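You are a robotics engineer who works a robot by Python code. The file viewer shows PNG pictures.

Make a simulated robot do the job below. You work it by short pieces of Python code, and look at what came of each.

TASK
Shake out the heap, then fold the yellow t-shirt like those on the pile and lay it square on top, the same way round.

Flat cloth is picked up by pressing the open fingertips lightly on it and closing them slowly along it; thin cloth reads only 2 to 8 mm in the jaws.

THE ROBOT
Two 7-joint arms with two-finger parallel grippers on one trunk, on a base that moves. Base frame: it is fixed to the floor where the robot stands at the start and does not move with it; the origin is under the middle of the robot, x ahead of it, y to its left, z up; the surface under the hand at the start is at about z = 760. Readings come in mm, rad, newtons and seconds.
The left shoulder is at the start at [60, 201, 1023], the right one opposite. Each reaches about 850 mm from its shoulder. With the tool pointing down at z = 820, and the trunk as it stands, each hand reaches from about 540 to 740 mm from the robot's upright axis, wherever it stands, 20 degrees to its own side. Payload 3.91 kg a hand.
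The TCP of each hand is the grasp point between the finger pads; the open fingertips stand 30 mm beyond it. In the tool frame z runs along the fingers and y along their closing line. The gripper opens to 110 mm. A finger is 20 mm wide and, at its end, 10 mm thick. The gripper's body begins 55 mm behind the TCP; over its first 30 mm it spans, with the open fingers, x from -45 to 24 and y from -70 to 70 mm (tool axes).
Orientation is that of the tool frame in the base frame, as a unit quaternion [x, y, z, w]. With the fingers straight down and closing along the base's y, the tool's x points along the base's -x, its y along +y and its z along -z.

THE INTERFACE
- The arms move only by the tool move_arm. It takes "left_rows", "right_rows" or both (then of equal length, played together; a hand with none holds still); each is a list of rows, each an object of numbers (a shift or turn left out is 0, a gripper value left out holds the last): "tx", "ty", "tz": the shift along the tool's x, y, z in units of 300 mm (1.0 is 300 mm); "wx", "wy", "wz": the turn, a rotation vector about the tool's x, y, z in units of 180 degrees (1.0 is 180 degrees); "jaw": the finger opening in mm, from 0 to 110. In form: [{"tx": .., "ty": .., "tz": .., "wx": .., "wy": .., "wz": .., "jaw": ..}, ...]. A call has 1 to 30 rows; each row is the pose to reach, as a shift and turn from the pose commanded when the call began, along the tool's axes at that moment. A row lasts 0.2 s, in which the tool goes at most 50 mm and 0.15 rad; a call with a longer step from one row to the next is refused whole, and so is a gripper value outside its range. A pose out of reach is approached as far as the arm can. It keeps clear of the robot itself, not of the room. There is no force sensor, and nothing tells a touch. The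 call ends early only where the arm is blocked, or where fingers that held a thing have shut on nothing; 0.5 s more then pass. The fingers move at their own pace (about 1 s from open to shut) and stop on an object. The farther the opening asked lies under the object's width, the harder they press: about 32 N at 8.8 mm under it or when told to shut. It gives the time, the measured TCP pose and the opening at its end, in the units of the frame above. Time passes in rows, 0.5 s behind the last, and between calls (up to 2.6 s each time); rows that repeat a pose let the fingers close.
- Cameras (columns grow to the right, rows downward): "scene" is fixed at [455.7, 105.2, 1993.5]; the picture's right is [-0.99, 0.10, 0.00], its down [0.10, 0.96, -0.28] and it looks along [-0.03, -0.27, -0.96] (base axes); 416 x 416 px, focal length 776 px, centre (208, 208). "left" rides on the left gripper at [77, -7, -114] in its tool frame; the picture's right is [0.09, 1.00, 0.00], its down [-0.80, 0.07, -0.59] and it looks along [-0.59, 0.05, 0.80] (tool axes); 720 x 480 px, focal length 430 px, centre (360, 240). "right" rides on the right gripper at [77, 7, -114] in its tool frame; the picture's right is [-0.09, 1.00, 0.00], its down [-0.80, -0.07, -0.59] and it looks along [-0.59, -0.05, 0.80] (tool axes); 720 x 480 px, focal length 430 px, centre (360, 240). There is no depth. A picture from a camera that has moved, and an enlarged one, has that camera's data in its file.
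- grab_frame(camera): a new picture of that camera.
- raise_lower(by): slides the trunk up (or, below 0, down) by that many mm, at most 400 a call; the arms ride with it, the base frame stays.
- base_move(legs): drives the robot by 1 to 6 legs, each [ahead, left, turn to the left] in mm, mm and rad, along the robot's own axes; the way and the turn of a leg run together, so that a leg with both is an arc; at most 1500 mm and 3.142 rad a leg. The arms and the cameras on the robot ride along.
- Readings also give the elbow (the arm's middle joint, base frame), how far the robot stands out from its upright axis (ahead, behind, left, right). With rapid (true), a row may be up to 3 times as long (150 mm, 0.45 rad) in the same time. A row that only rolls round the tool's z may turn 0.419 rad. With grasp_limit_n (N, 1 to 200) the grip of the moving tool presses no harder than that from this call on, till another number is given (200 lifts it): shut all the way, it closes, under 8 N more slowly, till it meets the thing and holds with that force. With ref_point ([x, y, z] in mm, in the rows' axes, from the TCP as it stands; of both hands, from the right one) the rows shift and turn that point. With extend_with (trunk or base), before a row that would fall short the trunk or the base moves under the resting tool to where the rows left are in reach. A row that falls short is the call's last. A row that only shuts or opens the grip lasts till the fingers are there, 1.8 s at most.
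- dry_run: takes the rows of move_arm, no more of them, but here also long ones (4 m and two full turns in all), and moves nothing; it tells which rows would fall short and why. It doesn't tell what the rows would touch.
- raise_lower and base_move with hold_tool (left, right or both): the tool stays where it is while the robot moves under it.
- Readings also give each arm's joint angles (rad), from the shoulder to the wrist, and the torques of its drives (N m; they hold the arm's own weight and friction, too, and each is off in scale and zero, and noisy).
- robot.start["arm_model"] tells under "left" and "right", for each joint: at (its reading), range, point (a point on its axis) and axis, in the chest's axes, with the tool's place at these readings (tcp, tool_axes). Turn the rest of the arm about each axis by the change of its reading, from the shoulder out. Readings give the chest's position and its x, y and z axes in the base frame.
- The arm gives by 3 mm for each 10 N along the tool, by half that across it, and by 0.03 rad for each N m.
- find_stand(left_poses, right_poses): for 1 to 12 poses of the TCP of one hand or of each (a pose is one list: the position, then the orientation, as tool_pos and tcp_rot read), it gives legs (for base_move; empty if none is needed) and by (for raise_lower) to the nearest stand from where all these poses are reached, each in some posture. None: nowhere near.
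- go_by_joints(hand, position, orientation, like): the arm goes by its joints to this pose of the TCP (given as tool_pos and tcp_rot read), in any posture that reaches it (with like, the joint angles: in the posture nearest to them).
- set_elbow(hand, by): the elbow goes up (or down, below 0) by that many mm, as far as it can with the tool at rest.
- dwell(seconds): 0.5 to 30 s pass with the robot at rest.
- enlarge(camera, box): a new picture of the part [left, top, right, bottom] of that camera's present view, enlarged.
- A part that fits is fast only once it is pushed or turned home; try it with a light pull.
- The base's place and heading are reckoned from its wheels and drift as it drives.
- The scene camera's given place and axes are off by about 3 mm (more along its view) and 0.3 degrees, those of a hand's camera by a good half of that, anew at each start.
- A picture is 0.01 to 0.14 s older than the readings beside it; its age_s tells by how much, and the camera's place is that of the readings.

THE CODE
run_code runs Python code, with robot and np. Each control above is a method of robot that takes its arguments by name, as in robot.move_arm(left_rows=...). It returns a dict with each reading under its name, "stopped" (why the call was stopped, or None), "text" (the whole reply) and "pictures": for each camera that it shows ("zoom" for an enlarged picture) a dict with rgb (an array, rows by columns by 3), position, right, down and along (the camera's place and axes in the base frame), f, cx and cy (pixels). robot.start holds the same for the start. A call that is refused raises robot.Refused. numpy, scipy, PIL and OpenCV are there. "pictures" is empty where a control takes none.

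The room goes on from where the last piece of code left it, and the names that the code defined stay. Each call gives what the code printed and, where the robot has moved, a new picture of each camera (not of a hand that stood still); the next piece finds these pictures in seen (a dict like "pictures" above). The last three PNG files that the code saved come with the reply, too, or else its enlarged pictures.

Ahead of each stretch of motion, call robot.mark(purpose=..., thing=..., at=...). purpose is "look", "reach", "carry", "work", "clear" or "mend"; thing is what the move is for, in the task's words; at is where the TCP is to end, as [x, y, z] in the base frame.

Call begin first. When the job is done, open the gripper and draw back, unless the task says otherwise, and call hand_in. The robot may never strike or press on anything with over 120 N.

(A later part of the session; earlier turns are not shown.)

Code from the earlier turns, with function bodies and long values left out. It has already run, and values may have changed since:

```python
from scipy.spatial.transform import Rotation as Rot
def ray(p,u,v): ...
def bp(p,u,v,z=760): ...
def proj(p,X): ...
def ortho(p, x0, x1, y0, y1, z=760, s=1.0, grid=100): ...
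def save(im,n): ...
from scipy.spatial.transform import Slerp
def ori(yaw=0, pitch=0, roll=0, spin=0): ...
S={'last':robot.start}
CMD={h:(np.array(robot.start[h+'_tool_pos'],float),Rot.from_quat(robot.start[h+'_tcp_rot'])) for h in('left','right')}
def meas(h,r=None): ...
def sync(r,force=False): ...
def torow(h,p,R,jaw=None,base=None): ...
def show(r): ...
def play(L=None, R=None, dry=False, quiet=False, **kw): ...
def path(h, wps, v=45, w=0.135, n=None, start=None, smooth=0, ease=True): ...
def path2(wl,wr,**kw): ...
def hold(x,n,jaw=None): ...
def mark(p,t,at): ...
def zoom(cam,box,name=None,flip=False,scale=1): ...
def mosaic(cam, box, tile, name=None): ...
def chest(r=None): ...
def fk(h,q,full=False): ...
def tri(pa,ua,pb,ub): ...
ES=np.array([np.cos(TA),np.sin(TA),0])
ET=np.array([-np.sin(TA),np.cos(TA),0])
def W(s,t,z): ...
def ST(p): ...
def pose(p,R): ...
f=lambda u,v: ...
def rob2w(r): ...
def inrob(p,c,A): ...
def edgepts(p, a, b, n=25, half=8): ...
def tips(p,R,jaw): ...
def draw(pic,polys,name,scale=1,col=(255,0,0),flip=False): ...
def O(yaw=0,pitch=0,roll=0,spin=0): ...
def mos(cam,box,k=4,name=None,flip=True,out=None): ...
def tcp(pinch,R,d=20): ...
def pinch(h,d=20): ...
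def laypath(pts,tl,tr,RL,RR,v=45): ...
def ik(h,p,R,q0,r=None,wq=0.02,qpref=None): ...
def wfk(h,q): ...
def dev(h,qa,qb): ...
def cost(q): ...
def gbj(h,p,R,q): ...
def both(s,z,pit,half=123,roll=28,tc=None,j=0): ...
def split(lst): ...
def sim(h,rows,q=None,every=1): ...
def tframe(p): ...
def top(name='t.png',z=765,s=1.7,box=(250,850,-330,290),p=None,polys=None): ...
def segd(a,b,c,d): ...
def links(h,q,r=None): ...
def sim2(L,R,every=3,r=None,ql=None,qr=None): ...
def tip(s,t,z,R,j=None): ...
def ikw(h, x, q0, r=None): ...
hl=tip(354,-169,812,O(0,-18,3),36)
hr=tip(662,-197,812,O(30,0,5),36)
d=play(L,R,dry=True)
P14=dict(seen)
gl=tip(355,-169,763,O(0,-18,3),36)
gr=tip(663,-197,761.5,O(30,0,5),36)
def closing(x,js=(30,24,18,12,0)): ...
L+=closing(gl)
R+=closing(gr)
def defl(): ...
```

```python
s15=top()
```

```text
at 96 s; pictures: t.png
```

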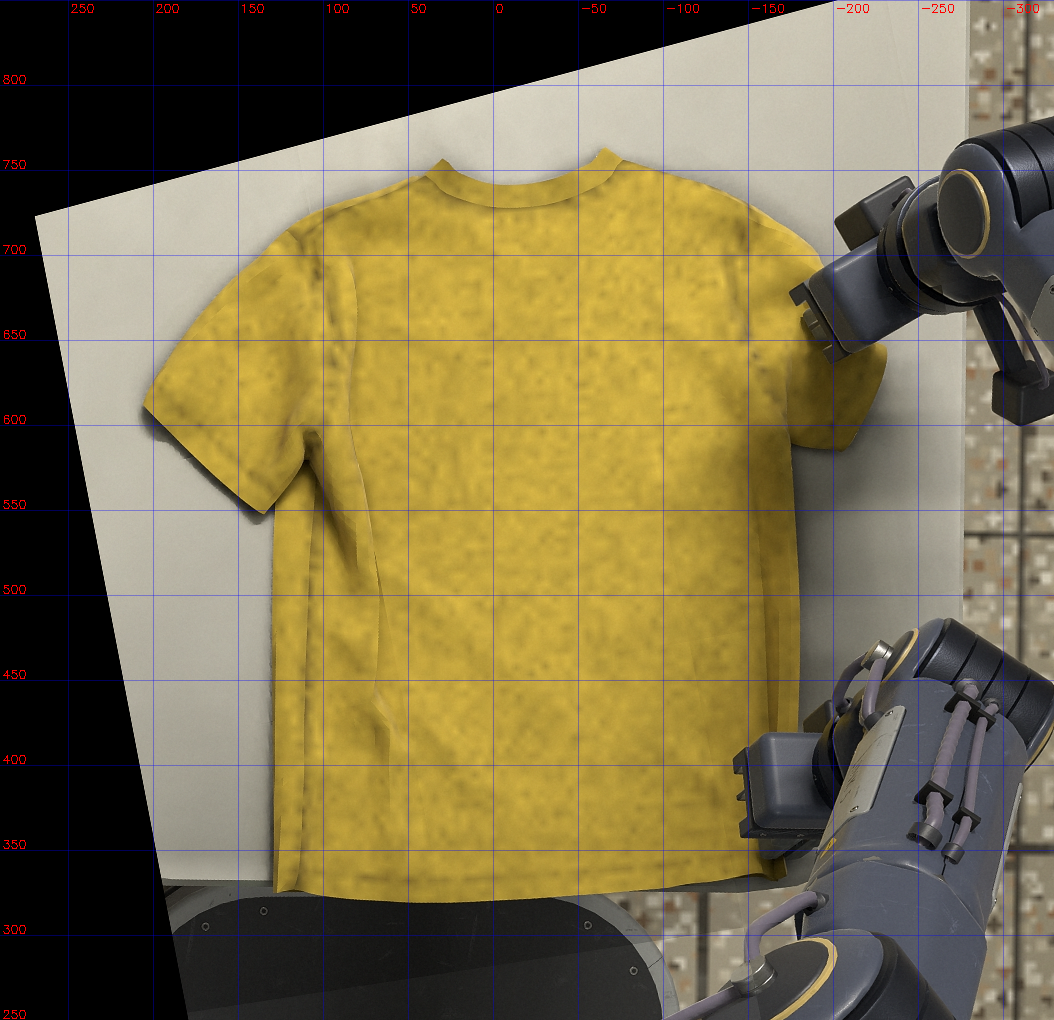

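```python
def arc(p0,p1,h,R0_,R1_,N=11,z1=None,j=0,bias=0):
    # p0,p1: (s,t,z) of the fingertips; half ellipse of height h
    sl=Slerp([0,1],Rot.concatenate([R0_,R1_])); out=[]
    p0=np.array(p0,float);p1=np.array(p1,float)
    for i in range(1,N+1):
        u=i/N; u=0.6*u+0.4*(3*u*u-2*u**3)
        a=(1-np.cos(np.pi*u))/2*0.75+0.25*u
        p=p0+(p1-p0)*a; p[2]+=h*np.sin(np.pi*u)
        out.append(tip(*p,sl(u),j))
    return out
L=arc((355,-169,764),(351,-53,774),48,O(0,-18,3),O(0,-6,-20))
R=arc((663,-197,763),(666,-13,775),78,O(30,0,5),O(-25,8,-6))
sim2(L,R,2)
d=play(L,R,dry=True)
if 'every row' in d['text']:
    mark('work','fold the yellow t-shirt, right side',L[-1][0])
    r=play(L,R); defl(); s16=top()
```

```text
0 [-1.06  1.19 -0.33  1.55  0.37  0.96  0.61] 0.0 [ 0.05  1.04  0.11  1.17 -0.45  1.02 -0.18] 0.0 gap 161.0 (np.int64(1), np.int64(0))
2 [-1.06  1.06 -0.33  1.68  0.37  0.87  0.56] 0.0 [-0.06  0.97  0.06  1.2  -0.43  1.04  0.04] 0.0 gap 171.0 (np.int64(1), np.int64(0))
4 [-1.02  0.92 -0.33  1.86  0.38  0.75  0.48] 0.0 [-0.21  0.97 -0.    1.19 -0.42  1.06  0.34] 0.0 gap 182.0 (np.int64(2), np.int64(3))
6 [-0.91  0.82 -0.29  2.03  0.41  0.58  0.34] 0.0 [-0.36  1.06 -0.07  1.12 -0.41  1.08  0.65] 0.0 gap 183.0 (np.int64(1), np.int64(1))
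8 [-0.74  0.8  -0.19  2.15  0.45  0.38  0.19] 0.0 [-0.45  1.18 -0.13  1.04 -0.39  1.07  0.9 ] 0.0 gap 182.0 (np.int64(1), np.int64(1))
10 [-0.56  0.83 -0.07  2.21  0.47  0.22  0.08] 0.0 [-0.48  1.28 -0.18  0.98 -0.37  1.05  1.07] 0.0 gap 183.0 (np.int64(1), np.int64(1))
every row is in reach
t 99.5 stopped None
  left [327.7, -142.5, 802.3] [0.134, 0.974, -0.163, -0.078] open 2.8 q [-0.576, 0.824, -0.077, 2.21, 0.492, 0.225, 0.065] elb [359.0, 33.0, 1285.0]
  right [633.4, -198.5, 804.8] [0.356, 0.93, -0.073, 0.046] open 3.0 q [-0.49, 1.272, -0.188, 0.995, -0.363, 1.045, 1.065] elb [364.0, -224.0, 1168.0]
  base [56.4, -37.3, -0.283] chest [60.9, -38.8, 1022.8]
left off [0.9 0.4 0.3] tipz 774.3
right off [0.1 0.3 0.3] tipz 775.2
at 100 s; pictures: scene, right, left, t.png
```

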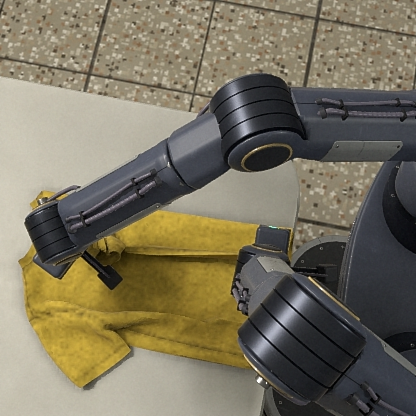

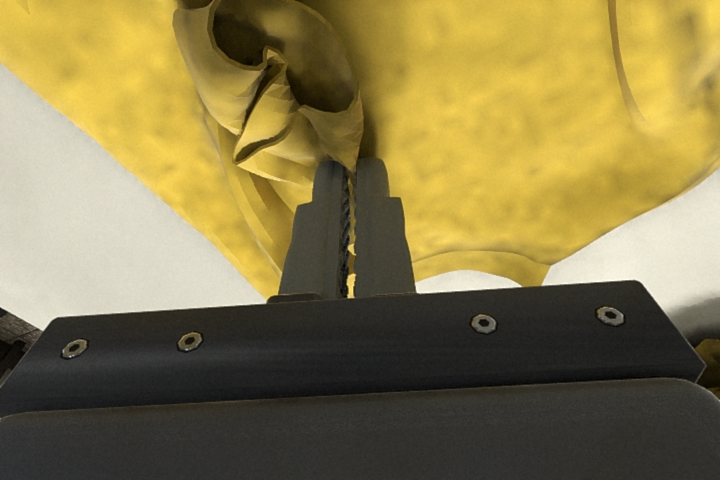

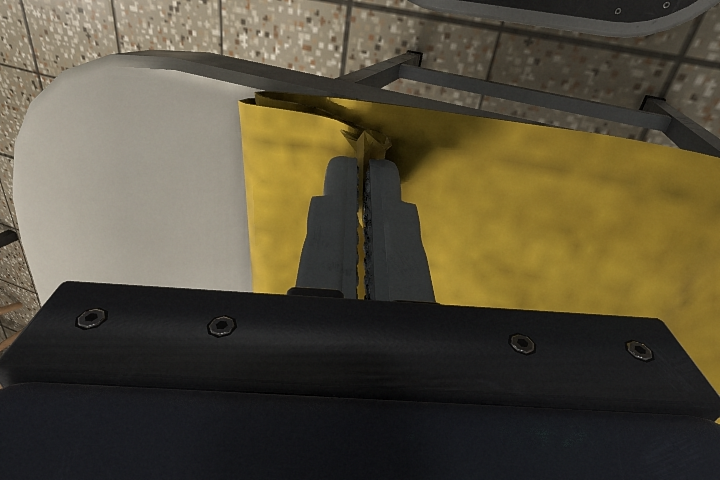

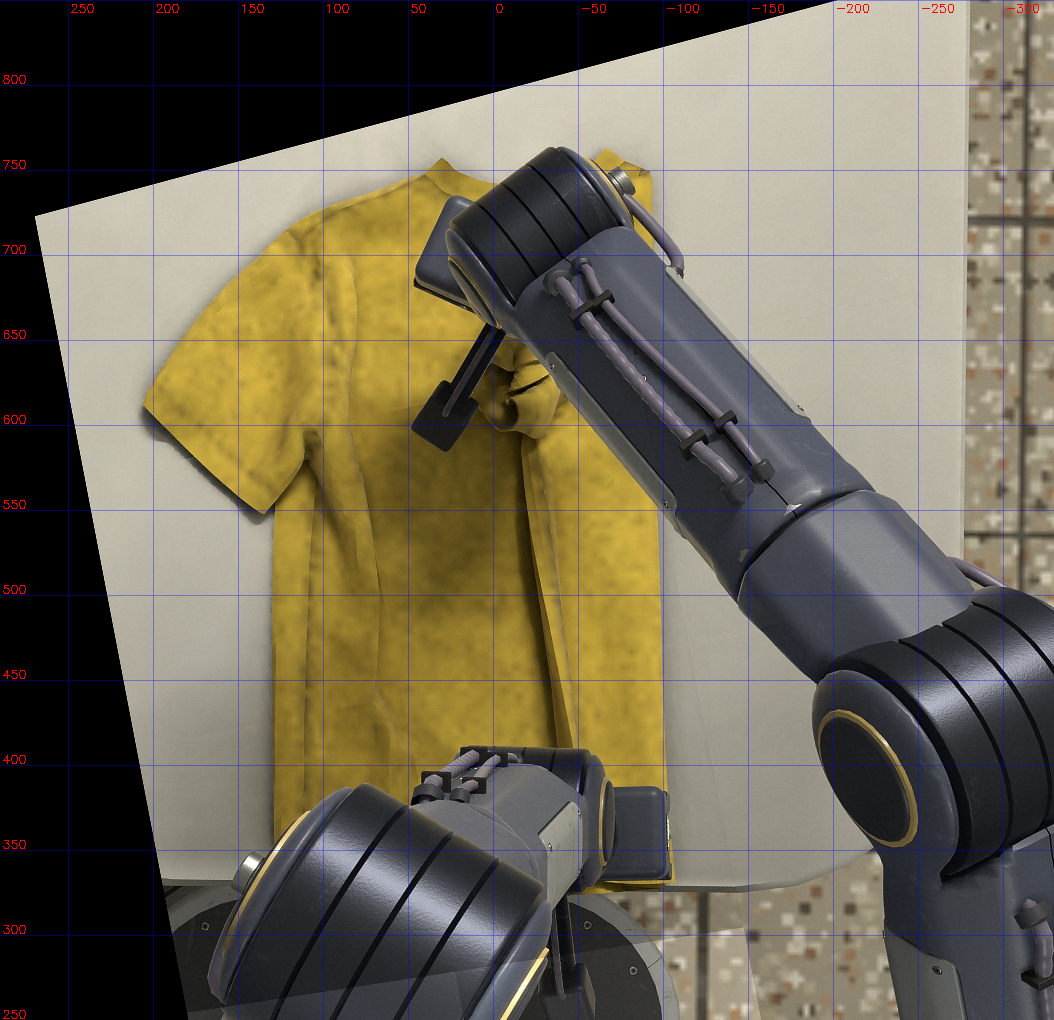

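```python
r16=mos('right',[100,0,460,300],3,'a.png')
top('b.png',box=(540,780,-130,100),s=4,p=mos('scene',[0,170,210,330],6,None))
pl=seen['left']
for uv in[(414,55),(420,72),(645,103),(648,97),(345,78),(718,150)]: print(uv,[ST(bp(pl,*uv,z)).tolist() for z in(0,150)])
```

```text
(414, 55) [[395.9, -202.9, 0.0], [378.6, -171.5, 150.0]]
(420, 72) [[425.1, -184.6, 0.0], [403.1, -156.1, 150.0]]
(645, 103) [[406.6, 228.8, 0.0], [387.6, 189.9, 150.0]]
(648, 97) [[396.0, 229.2, -0.0], [378.7, 190.2, 150.0]]
(345, 78) [[465.1, -344.2, 0.0], [436.5, -289.7, 150.0]]
(718, 150) [[461.2, 371.9, 0.0], [433.3, 309.6, 150.0]]
at 103 s; pictures: a.png, b.png
```

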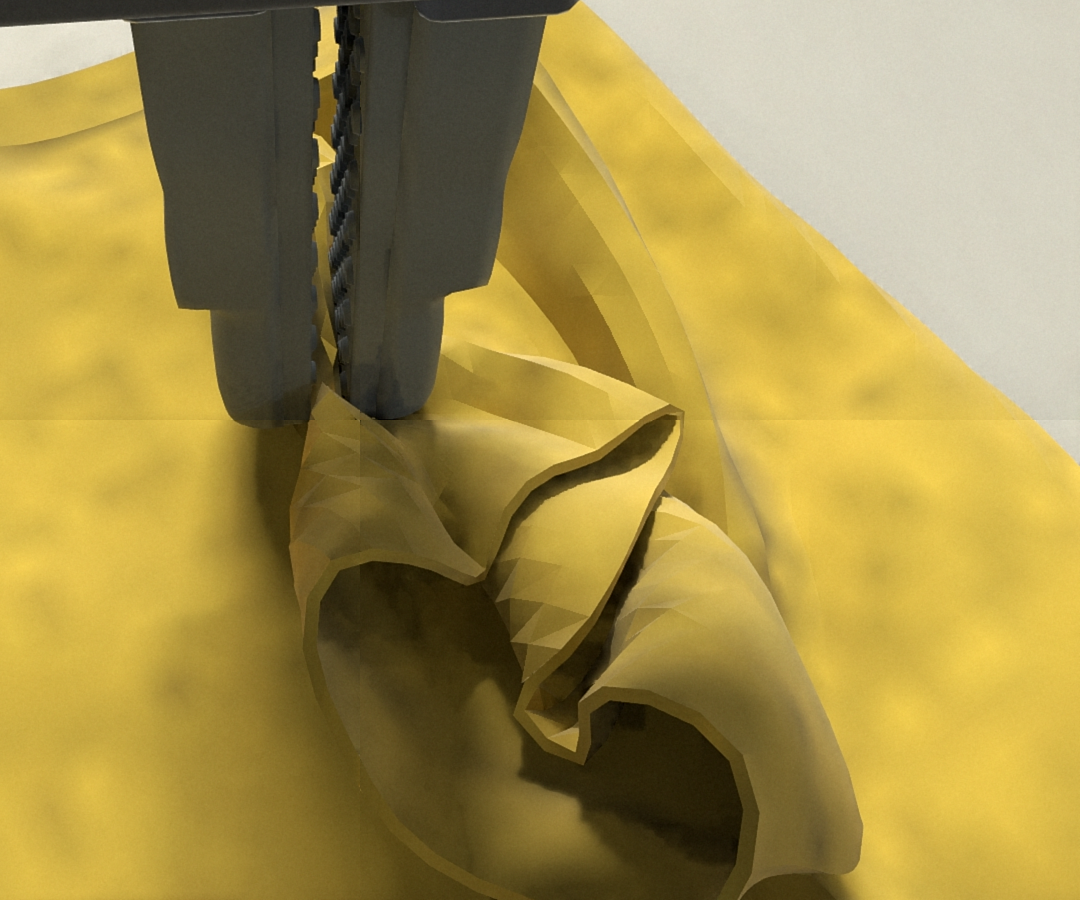

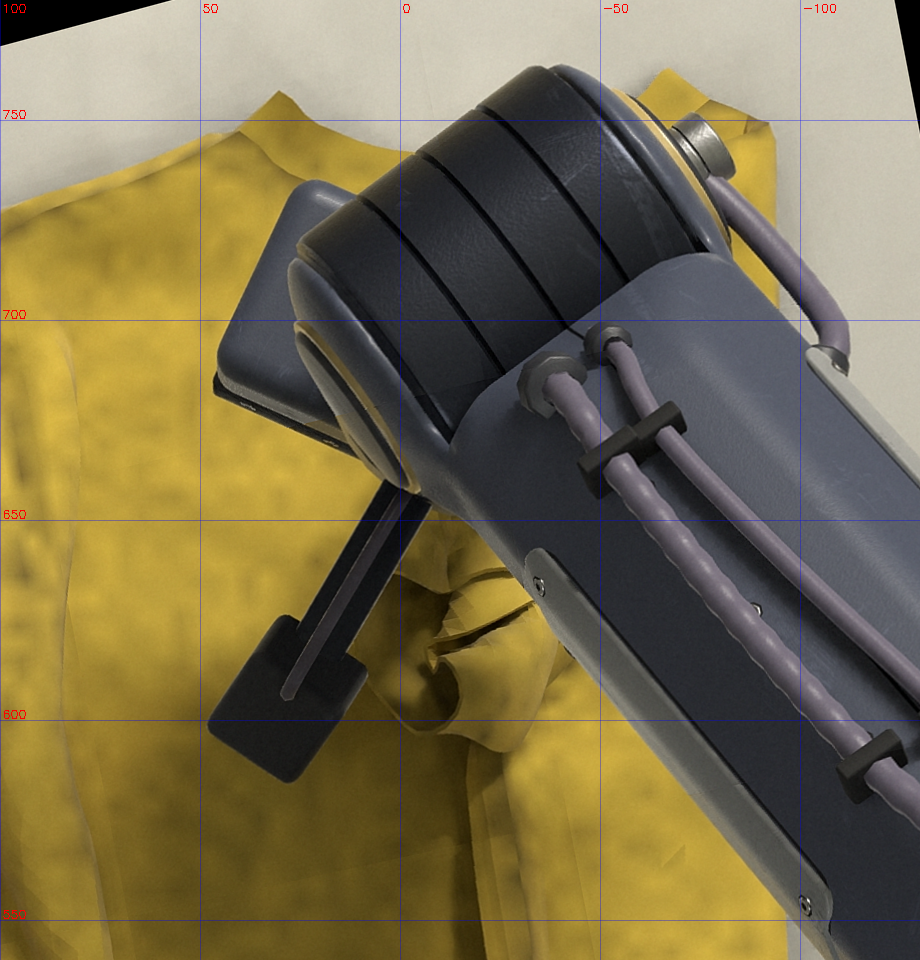

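```python
a=tip(351,-44,776,O(0,-6,-20),24); b=tip(670,-3,777,O(-25,8,-6),24)
hl=tip(655,172,850,O(-30,0,-5),36)
L=[a]+path('left',[tip(352,-25,810,O(0,-6,-15),36),tip(420,90,870,O(-10,0,-8),36),hl],start=a[:2],smooth=50,v=42)
R=[b]+path('right',[tip(674,10,820,O(-20,8,-4),36),tip(590,-130,900,O(0,5,0),36)],start=b[:2],smooth=30,n=len(L)-1)
sim2(L,R,3)
d=play(L,R,dry=True)
if 'every row' in d['text']:
    mark('clear','the yellow t-shirt',L[-1][0])
    r=play(L,R); s17=top()
```

```text
0 [-0.55  0.81 -0.08  2.22  0.48  0.22  0.05] 0.0 [-0.49  1.3  -0.18  0.94 -0.36  1.08  1.07] 0.0 gap 181.0 (np.int64(1), np.int64(1))
3 [-0.76  0.58 -0.4   2.2   0.22  0.53  0.14] 0.0 [-0.5   1.19 -0.14  1.01 -0.37  1.08  0.96] 0.0 gap 181.0 (np.int64(2), np.int64(3))
6 [-0.63  0.52 -0.5   2.02  0.04  0.73 -0.08] 0.0 [-0.45  0.99 -0.11  1.25 -0.4   1.    0.82] 0.0 gap 157.0 (np.int64(2), np.int64(3))
9 [-0.39  0.72 -0.43  1.6   0.04  0.91 -0.36] 0.0 [-0.37  0.81 -0.08  1.44 -0.41  0.96  0.66] 0.0 gap 240.0 (np.int64(2), np.int64(3))
12 [-0.23  0.93 -0.38  1.17  0.03  1.12 -0.54] 0.0 [-0.3   0.67 -0.04  1.56 -0.41  0.96  0.5 ] 0.0 gap 320.0 (np.int64(1), np.int64(1))
every row is in reach
t 106.2 stopped None
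  left [679.3, -21.2, 880.1] [0.396, 0.917, -0.042, -0.016] open 35.8 q [-0.253, 0.934, -0.426, 1.178, 0.075, 1.114, -0.574] elb [427.0, 69.0, 1236.0]
  right [525.7, -292.6, 930.1] [0.144, 0.989, -0.007, 0.045] open 36.0 q [-0.291, 0.665, -0.028, 1.566, -0.428, 0.958, 0.513] elb [241.0, -338.0, 1294.0]
  base [56.4, -37.3, -0.283] chest [61.1, -39.0, 1023.1]
at 106 s; pictures: scene, right, left, t.png
```

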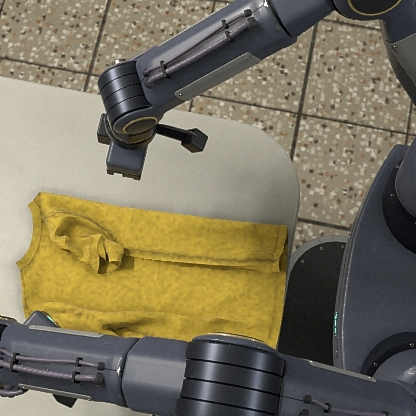

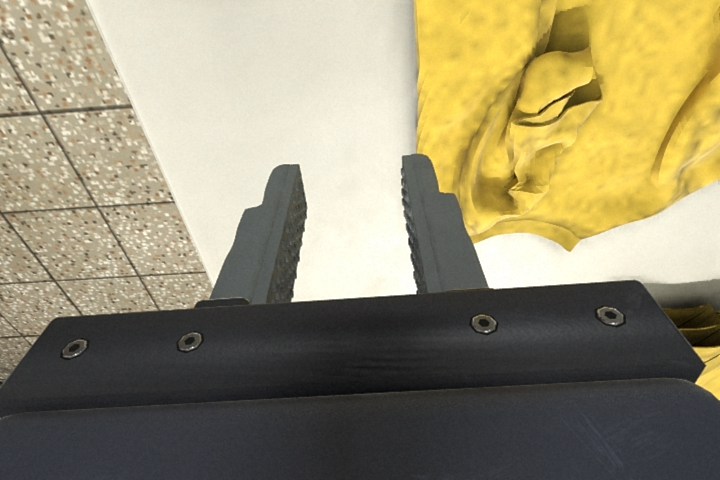

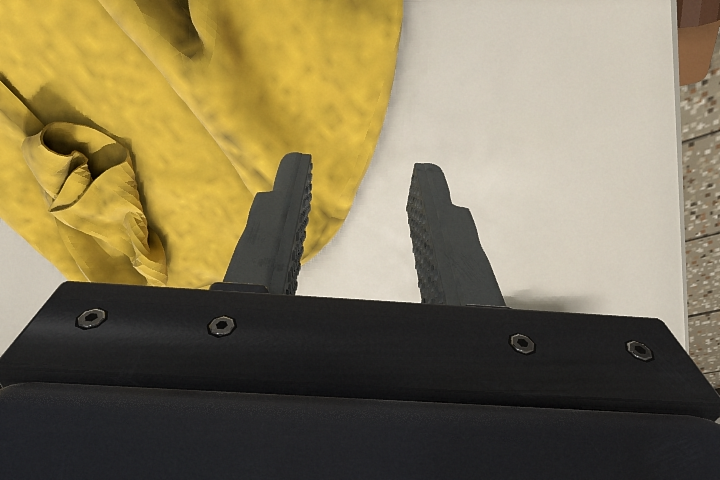

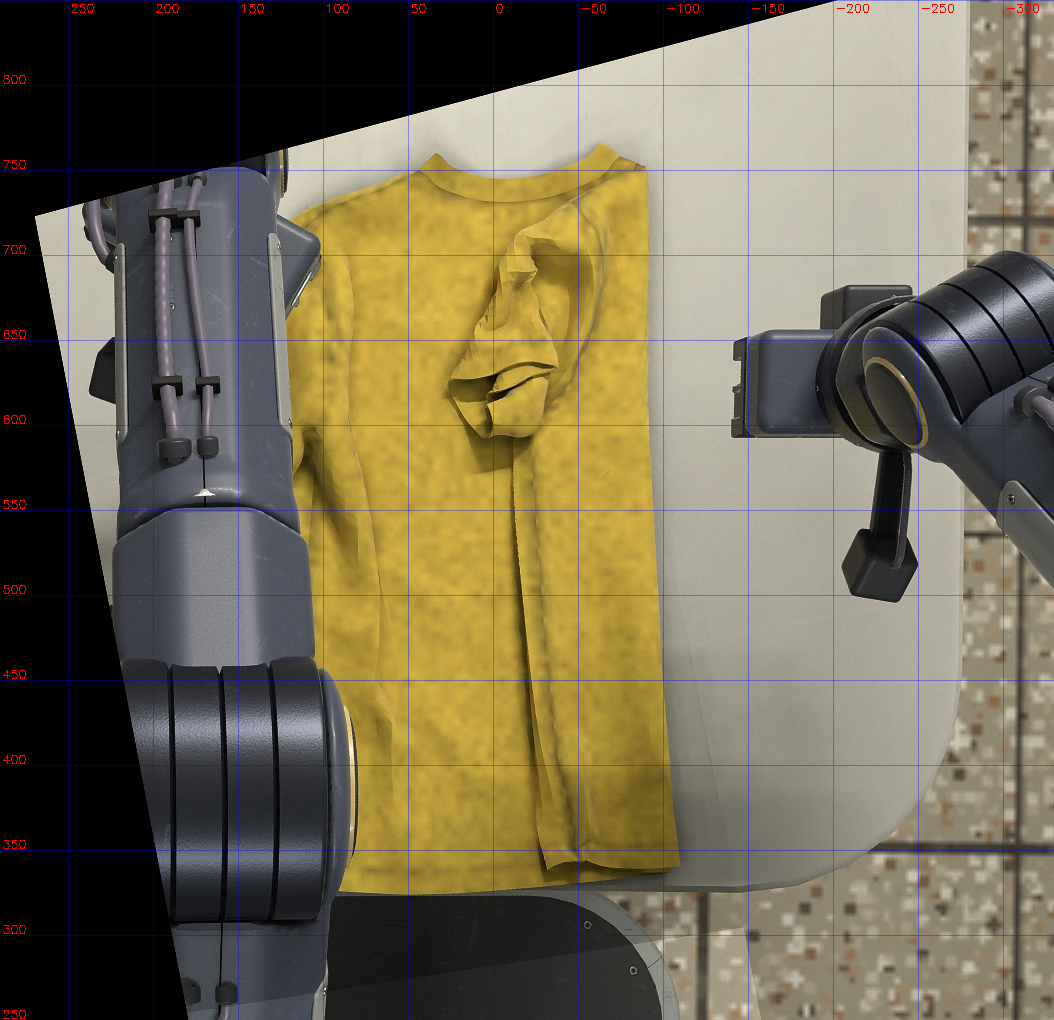

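```python
r17=mos('right',[470,20,650,230],4,'a.png')
l17=mos('left',[0,100,180,300],4,'b.png')
s17z=mos('scene',[35,200,139,290],6,'c.png')
```

```text
at 106 s; pictures: a.png, b.png, c.png
```

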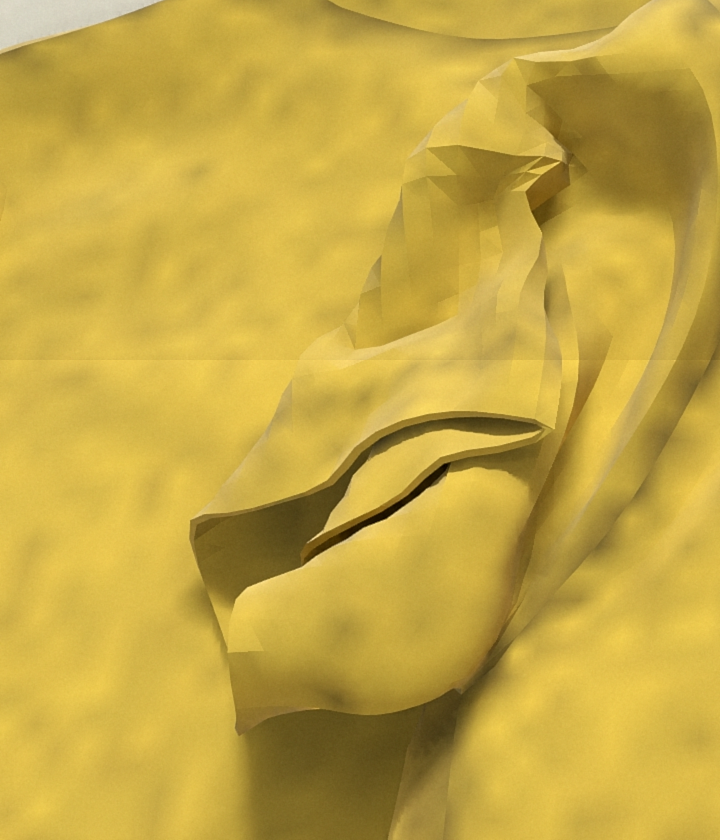

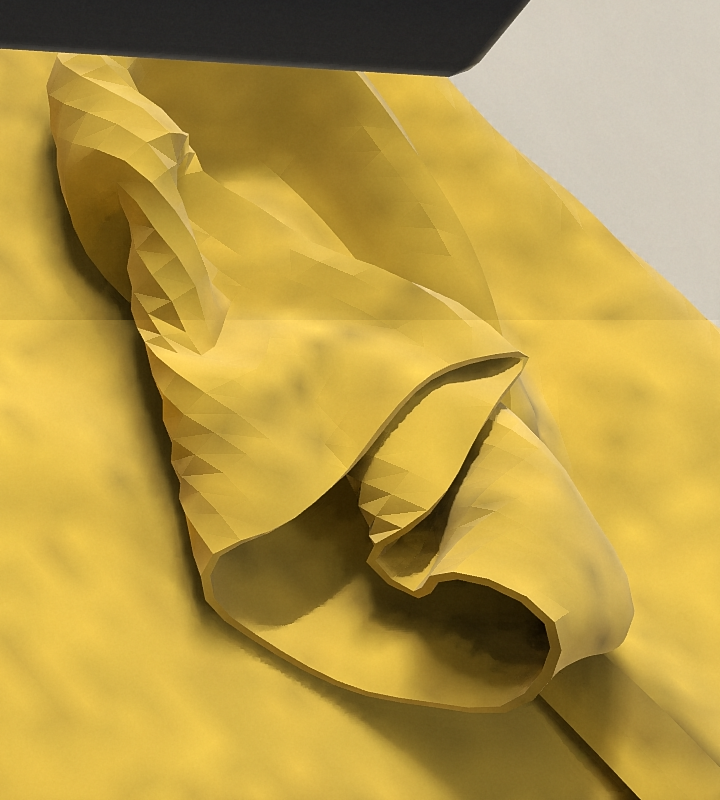

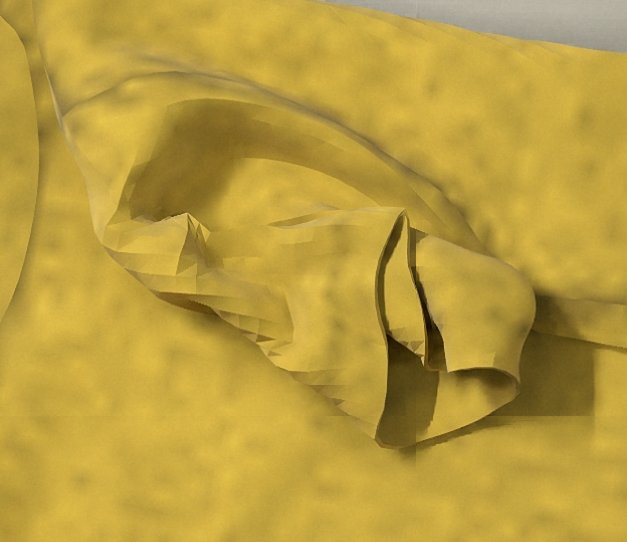

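```python
for k,a,b,c_ in[('corner',(548,430),(527,356),(404,209)),('left fold',(193,522),(212,557),(378,438)),('inner',(303,553),(372,545),(428,360)),('peak',(566,160),(188,135),(188,214)),('front',(240,735),(545,690),(518,390)),('topmid',(420,417),(420,385),(378,275))]:
    print(k,*[ (ST(x[0]).tolist(),float(x[1])) for x in (tri(r17,a,l17,b),tri(r17,a,s17z,c_),tri(l17,b,s17z,c_))])
```

```text
corner ([631.3, -36.0, 788.0], 0.2) ([631.4, -34.5, 785.4], 2.9) ([629.9, -32.6, 790.7], 1.5)
left fold ([627.5, 23.4, 773.1], 1.3) ([627.1, 24.8, 771.4], 3.7) ([625.5, 26.3, 775.8], 1.8)
inner ([618.7, 2.5, 777.5], 1.3) ([617.6, 2.9, 777.6], 3.5) ([617.0, 3.6, 778.1], 2.1)
peak ([690.7, -27.7, 777.5], 0.2) ([690.5, -25.4, 774.8], 4.8) ([687.6, -22.0, 782.6], 1.4)
front ([590.9, 2.2, 783.1], 0.6) ([592.3, 6.3, 775.3], 2.2) ([590.1, 9.0, 789.6], 2.2)
topmid ([634.6, -15.6, 788.0], 1.5) ([633.8, -15.1, 788.2], 3.2) ([633.0, -14.1, 788.8], 1.5)
at 106 s; pictures: none, as the robot has not moved
```

```python
g=tip(641,-28,777,O(0,0,6),34)
L=path('left',[tip(645,-15,850,O(0,0,6),34),tip(641,-28,820,O(0,0,6),34),g],smooth=30,v=38)
R=path('right',[tip(385,-110,860,O(0,-12,0),36)],n=len(L)-2); R+=[R[-1]]*2
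sim2(L,R,2)
d=play(L,R,dry=True)
if 'every row' in d['text']:
    mark('mend','the yellow t-shirt, bunched right sleeve',g[0])
    r=play(L+closing(g,(26,18,10,0)),R); defl()
```

```text
0 [-0.31  0.95 -0.45  1.19  0.08  1.1  -0.48] 0.0 [-0.29  0.65 -0.02  1.61 -0.42  0.96  0.52] 0.0 gap 297.0 (np.int64(1), np.int64(1))
2 [-0.48  1.02 -0.52  1.19  0.1   1.08 -0.17] 0.0 [-0.32  0.59 -0.01  1.79 -0.39  0.95  0.58] 0.0 gap 226.0 (np.int64(1), np.int64(1))
4 [-0.63  1.12 -0.57  1.11  0.13  1.13  0.14] 0.0 [-0.34  0.54  0.01  1.96 -0.35  0.93  0.64] 0.0 gap 165.0 (np.int64(1), np.int64(1))
6 [-0.69  1.24 -0.59  1.03  0.16  1.14  0.33] 0.0 [-0.36  0.52  0.03  2.08 -0.32  0.9   0.68] 0.0 gap 130.0 (np.int64(1), np.int64(1))
8 [-0.67  1.32 -0.58  1.03  0.17  1.06  0.34] 0.0 [-0.36  0.52  0.03  2.08 -0.32  0.9   0.68] 0.0 gap 118.0 (np.int64(1), np.int64(1))
every row is in reach
t 114.9 stopped None
  left [605.0, -214.6, 806.7] [0.145, 0.988, 0.053, 0.006] open 2.8 q [-0.656, 1.307, -0.541, 1.035, 0.129, 1.061, 0.361] elb [377.0, -85.0, 1174.0]
  right [343.1, -218.2, 889.1] [0.144, 0.984, 0.016, -0.102] open 36.0 q [-0.377, 0.52, 0.017, 2.08, -0.309, 0.897, 0.672] elb [197.0, -333.0, 1320.0]
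  base [56.4, -37.4, -0.283] chest [60.6, -39.6, 1023.1]
left off [ 0.2 -0.6 -0.2] tipz 776.9
right off [ 0.1 -0.4 -0.2] tipz 859.7
at 115 s; pictures: scene, right, left
```

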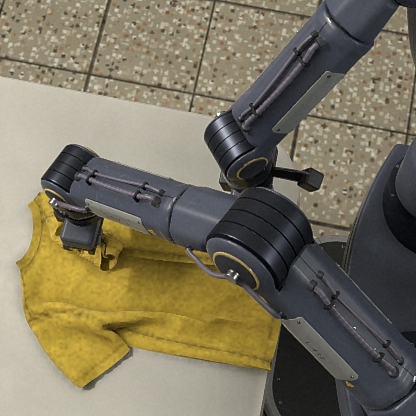

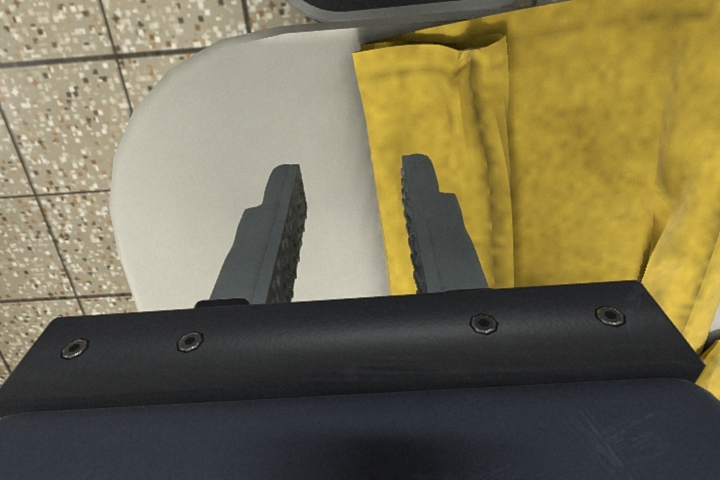

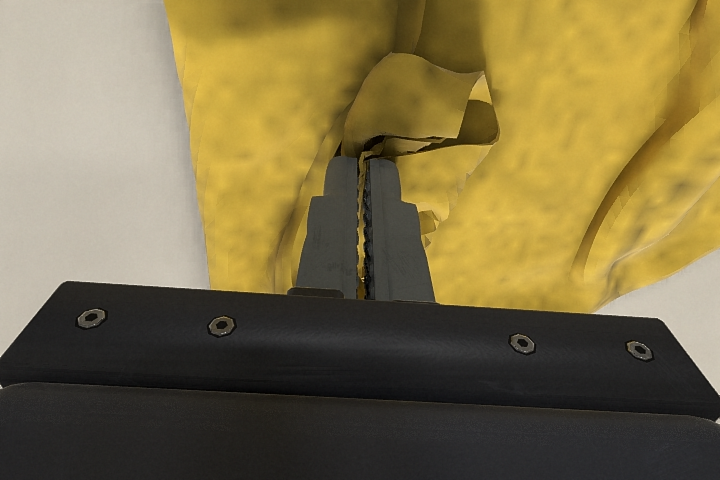

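```python
L=arc((641,-28,777),(650,42,774),28,O(0,0,6),O(-8,0,-22),N=8)
mark('mend','the yellow t-shirt, bunched right sleeve',L[-1][0])
r=play(L); defl(); s18=top()
```

```text
t 117.0 stopped None
  left [639.9, -136.4, 802.3] [0.21, 0.959, -0.187, -0.041] open 2.8 q [-0.216, 1.103, -0.257, 1.194, 0.332, 0.935, -0.251] elb [453.0, 47.0, 1188.0]
  right [343.2, -217.7, 889.2] [0.144, 0.984, 0.016, -0.102] open 36.0 q [-0.377, 0.517, 0.017, 2.08, -0.307, 0.899, 0.672] elb [196.0, -333.0, 1320.0]
  base [56.4, -37.4, -0.283] chest [60.9, -39.0, 1022.4]
left off [0.5 0.1 0.5] tipz 774.5
right off [ 0.1  0.1 -0.1] tipz 859.8
at 117 s; pictures: scene, left, t.png
```

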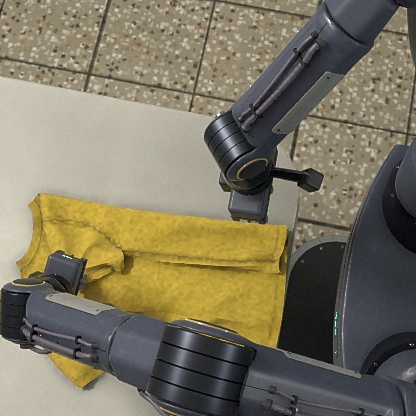

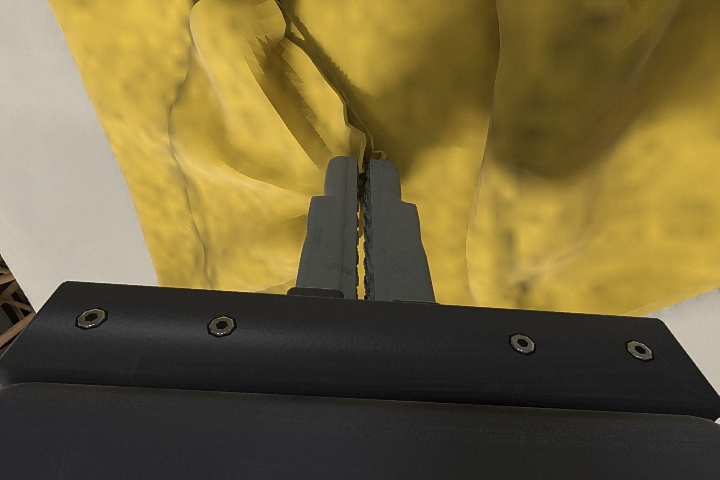

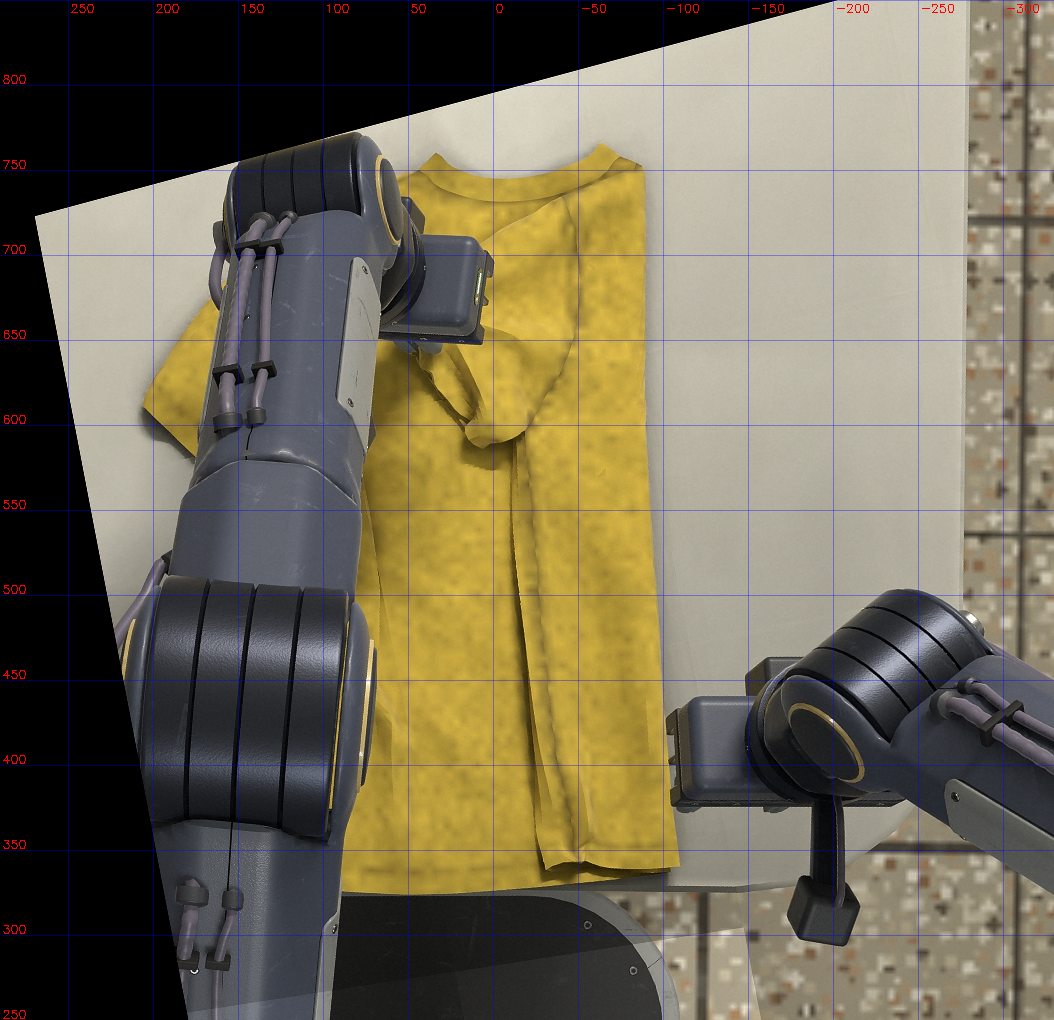

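```python
def mingap(L,R,r=None):
    ql=np.array(S['last']['left_joint angles']); qr=np.array(S['last']['right_joint angles']); out=[]
    n=max(len(L),len(R)); L=L+[L[-1]]*(n-len(L)); R=R+[R[-1]]*(n-len(R))
    for a,b in zip(L,R):
        ql=ik('left',a[0],a[1],ql,r)[0]; qr=ik('right',b[0],b[1],qr,r)[0]
        out.append(int(min(segd(*x,*y) for y in links('right',qr,r) for x in links('left',ql,r))))
    print('gaps',out,'end',ql,qr); return min(out)
def go(L,R,purpose,thing,gap=140,which='left',**kw):
    g_=mingap(L or [CMD['left']+(None,)],R or [CMD['right']+(None,)])
    d=play(L,R,dry=True)
    if 'every row' in d['text'] and g_>=gap:
        mark(purpose,thing,(L if (L and which=='left') or not R else R)[-1][0])
        r=play(L,R,**kw); defl(); return r
    print('NOT RUN')
a=tip(650,51,776,O(-8,0,-22),22)
hl=tip(632,186,815,O(-35,0,-5),36); hr=tip(352,125,812,O(0,-18,-3),36)
L=[a]+path('left',[tip(648,70,820,O(-12,0,-18),36),tip(638,150,835,O(-28,0,-8),36),hl],start=a[:2],smooth=25,n=8)
R=[CMD['right']+(36,)]+path('right',[hr],n=9)
r=go(L,R,'reach','the yellow t-shirt, left side')
```

```text
gaps [284, 272, 246, 229, 209, 196, 182, 171, 161, 154] end [-0.19  0.92 -0.36  1.3   0.    1.   -0.65] [-0.75  1.08  0.15  1.55 -0.17  1.03  1.03]
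every row is in reach
t 120.0 stopped None
  left [661.7, -2.2, 845.4] [0.435, 0.899, -0.041, -0.021] open 35.8 q [-0.199, 0.923, -0.37, 1.297, 0.017, 1.0, -0.653] elb [432.0, 83.0, 1234.0]
  right [382.3, 17.8, 840.6] [0.142, 0.977, -0.003, -0.159] open 36.0 q [-0.747, 1.079, 0.154, 1.559, -0.173, 1.025, 1.042] elb [307.0, -180.0, 1243.0]
  base [56.4, -37.4, -0.283] chest [61.1, -38.2, 1023.5]
left off [ 0.9 -0.1  0.5] tipz 815.5
right off [-0.2  0.3  0.1] tipz 812.1
at 120 s; pictures: scene, right, left
```

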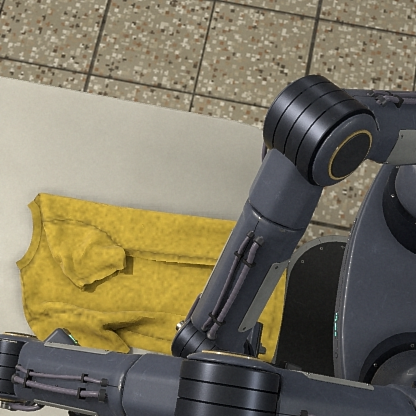

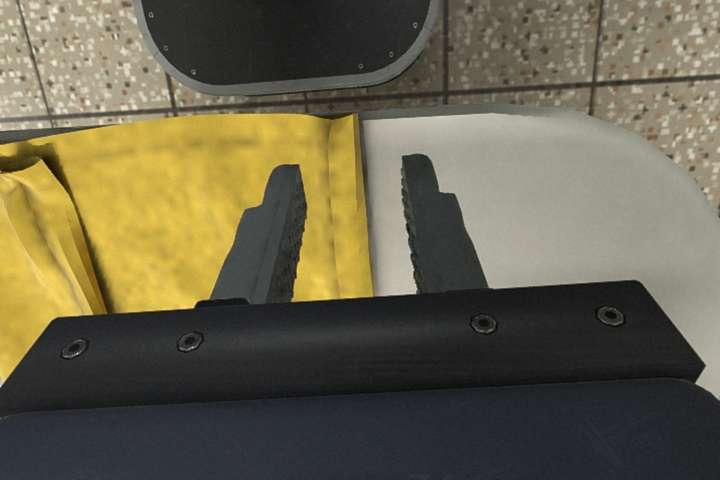

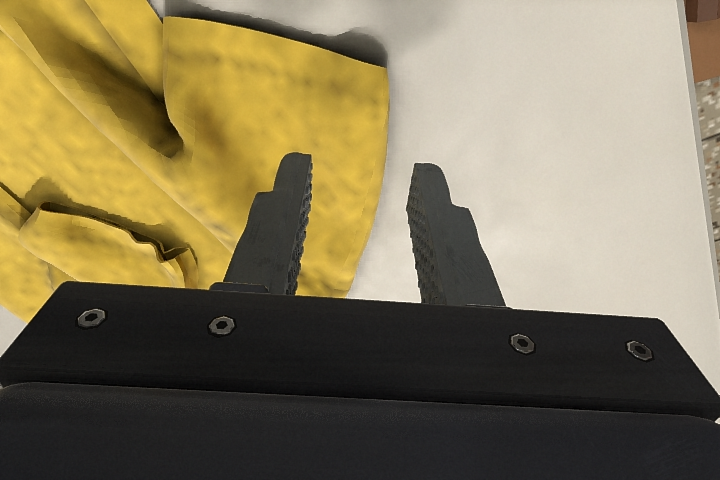

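```python
P19=dict(seen)
gl=tip(630,190,762,O(-35,0,-7),36); gr=tip(350,126,763,O(0,-18,-3),36)
top('a.png',z=767,s=4,box=(560,740,30,260),p=P19['left'],polys=tips(*gl))
top('b.png',z=765,s=4,box=(300,420,-50,190),p=P19['right'],polys=tips(*gr))
s19=top('t.png')
```

```text
at 120 s; pictures: a.png, b.png, t.png
```

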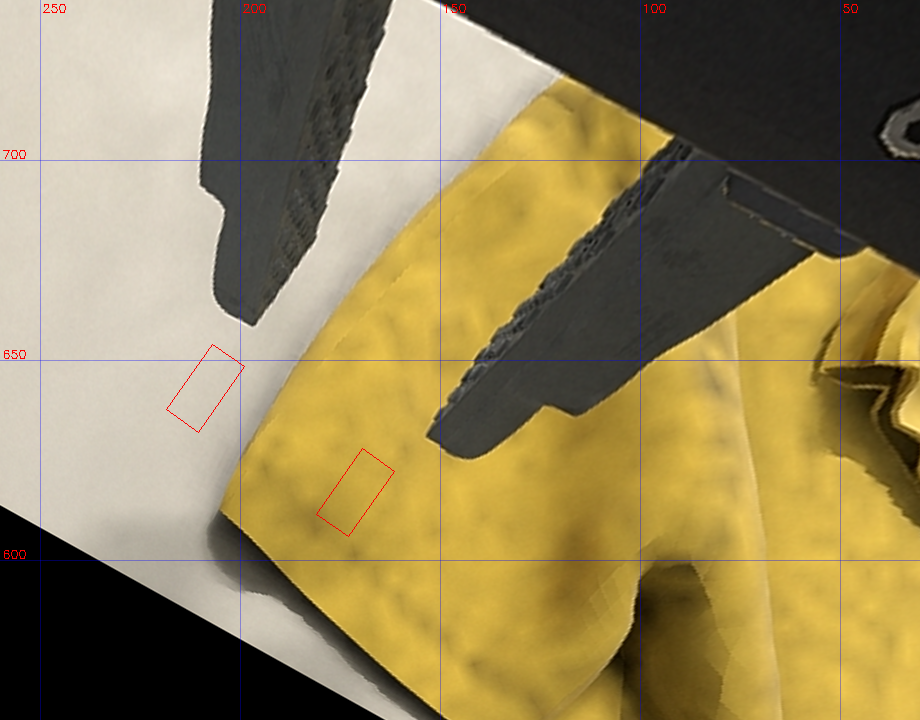

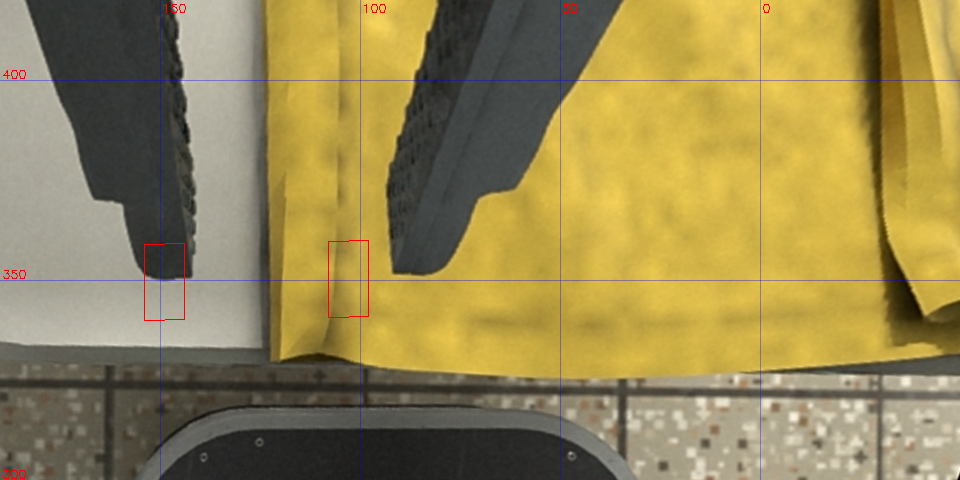

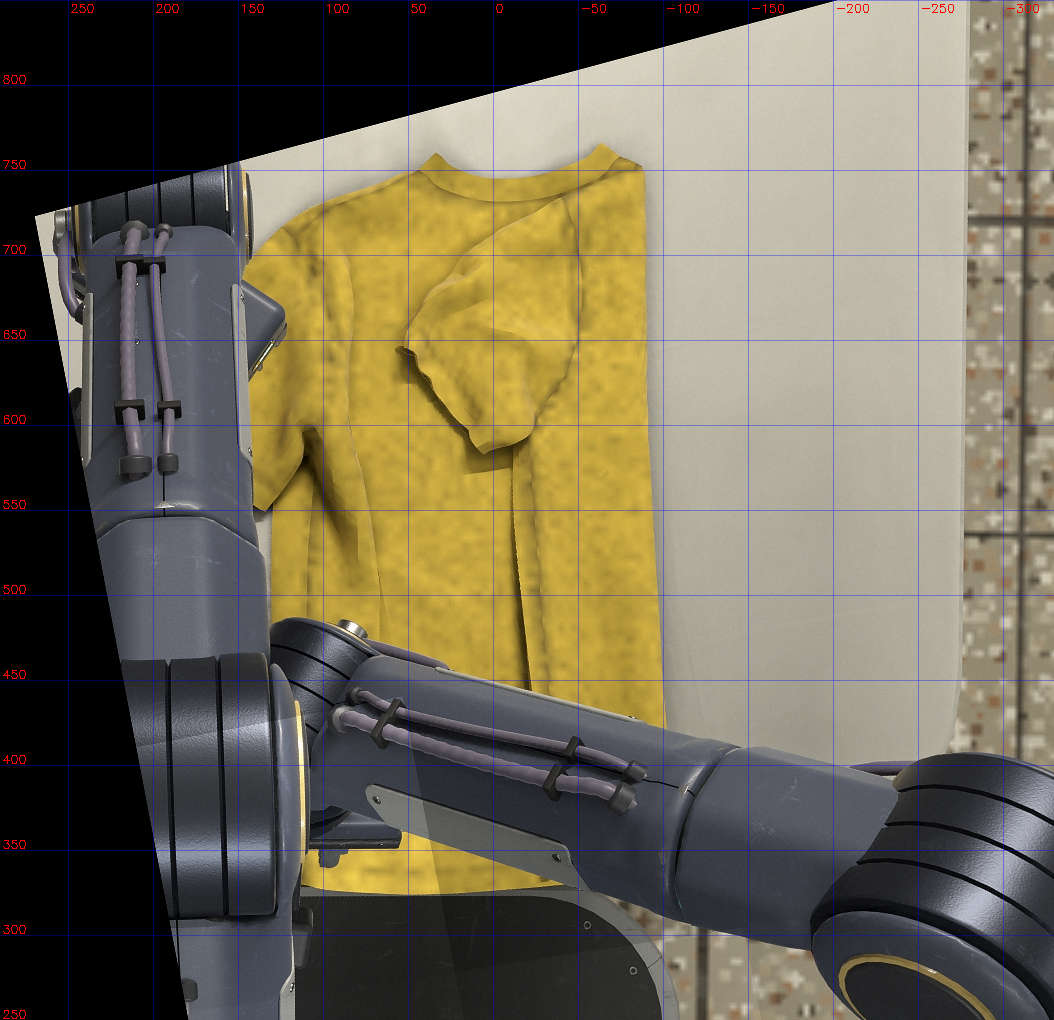

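```python
def closing2(x,j0,inward,js=None,k=0.8,dz=0):
    js=js or list(range(int(j0)-6,10,-6))+[0]
    inward=np.asarray(inward,float)
    return [(x[0]+inward*k*(j0-max(j,3))/2+np.array([0,0,dz*(j0-j)/j0]),x[1],j) for j in js]
gl=tip(630,189.5,761.5,O(-35,0,-7),32); gr=tip(351,120,763,O(0,-18,-5),32)
L,R=path2([gl],[gr],v=22)
L+=closing2(gl,32,-(0.574*ES+0.819*ET)); R+=closing2(gr,32,-ET)
r=go(L,R,'reach','the yellow t-shirt, left side')
```

```text
gaps [159, 161, 165, 168, 167, 167, 172, 170] end [-0.15  1.01 -0.34  1.32  0.04  0.9  -0.68] [-0.73  1.17  0.12  1.58 -0.21  0.94  1.02]
every row is in reach
t 122.0 stopped None
  left [652.4, -4.2, 792.3] [0.435, 0.898, -0.054, -0.026] open 4.0 q [-0.145, 1.005, -0.337, 1.321, 0.035, 0.899, -0.675] elb [450.0, 81.0, 1208.0]
  right [377.4, 3.3, 793.2] [0.137, 0.977, -0.019, -0.161] open 4.2 q [-0.733, 1.164, 0.115, 1.583, -0.202, 0.941, 1.021] elb [323.0, -170.0, 1221.0]
  base [56.4, -37.4, -0.283] chest [60.9, -38.2, 1023.5]
left off [0.7 0.5 1. ] tipz 762.5
right off [0.3 0.6 1.8] tipz 764.8
at 122 s; pictures: scene, right, left
```

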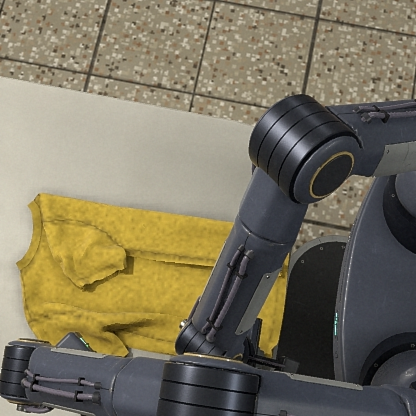

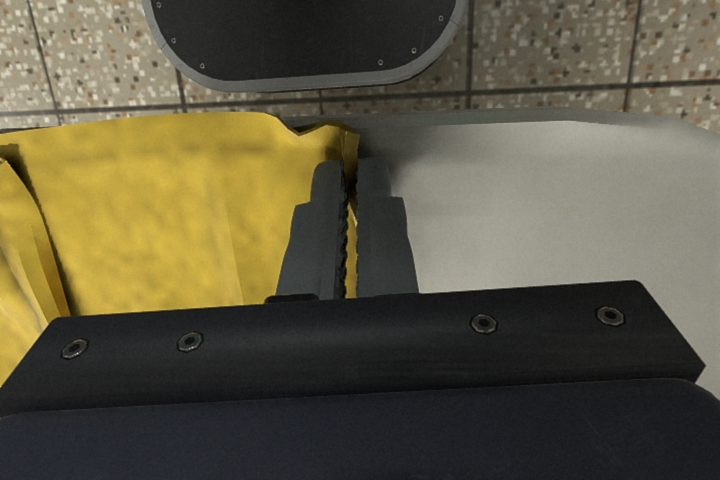

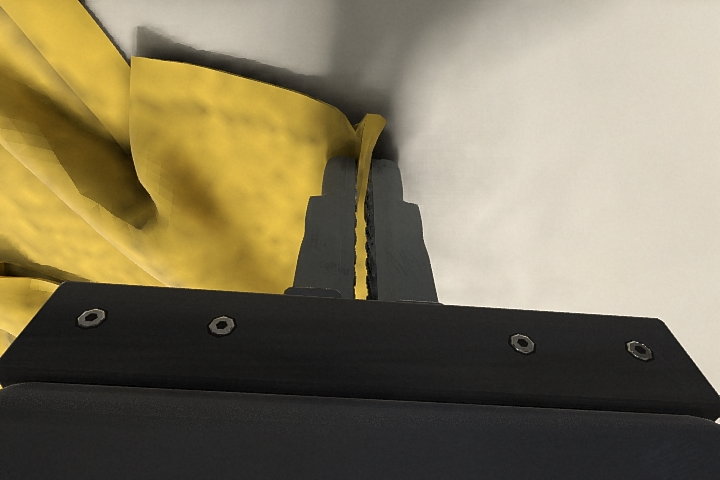

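```python
def tp(h): return ST(CMD[h][0]+CMD[h][1].apply([0,0,30]))
print(tp('left'),tp('right'))
L=arc(tp('left')+[0,0,1],(654,-37,783),85,CMD['left'][1],O(25,10,8),N=12)
R=arc(tp('right')+[0,0,1],(348,8,775),40,CMD['right'][1],O(0,-6,20),N=12)
r=go(L,R,'work','fold the yellow t-shirt, left side'); s20=top()
```

```text
[623.3 180.  761.5] [351.  108.4 763. ]
gaps [171, 173, 175, 166, 159, 159, 155, 146, 137, 129, 125, 117] end [-0.77  1.38 -0.69  1.    0.18  1.05  0.85] [-0.36  0.81  0.14  2.24 -0.3   0.19  0.8 ]
every row is in reach
NOT RUN
at 122 s; pictures: scene, t.png
```

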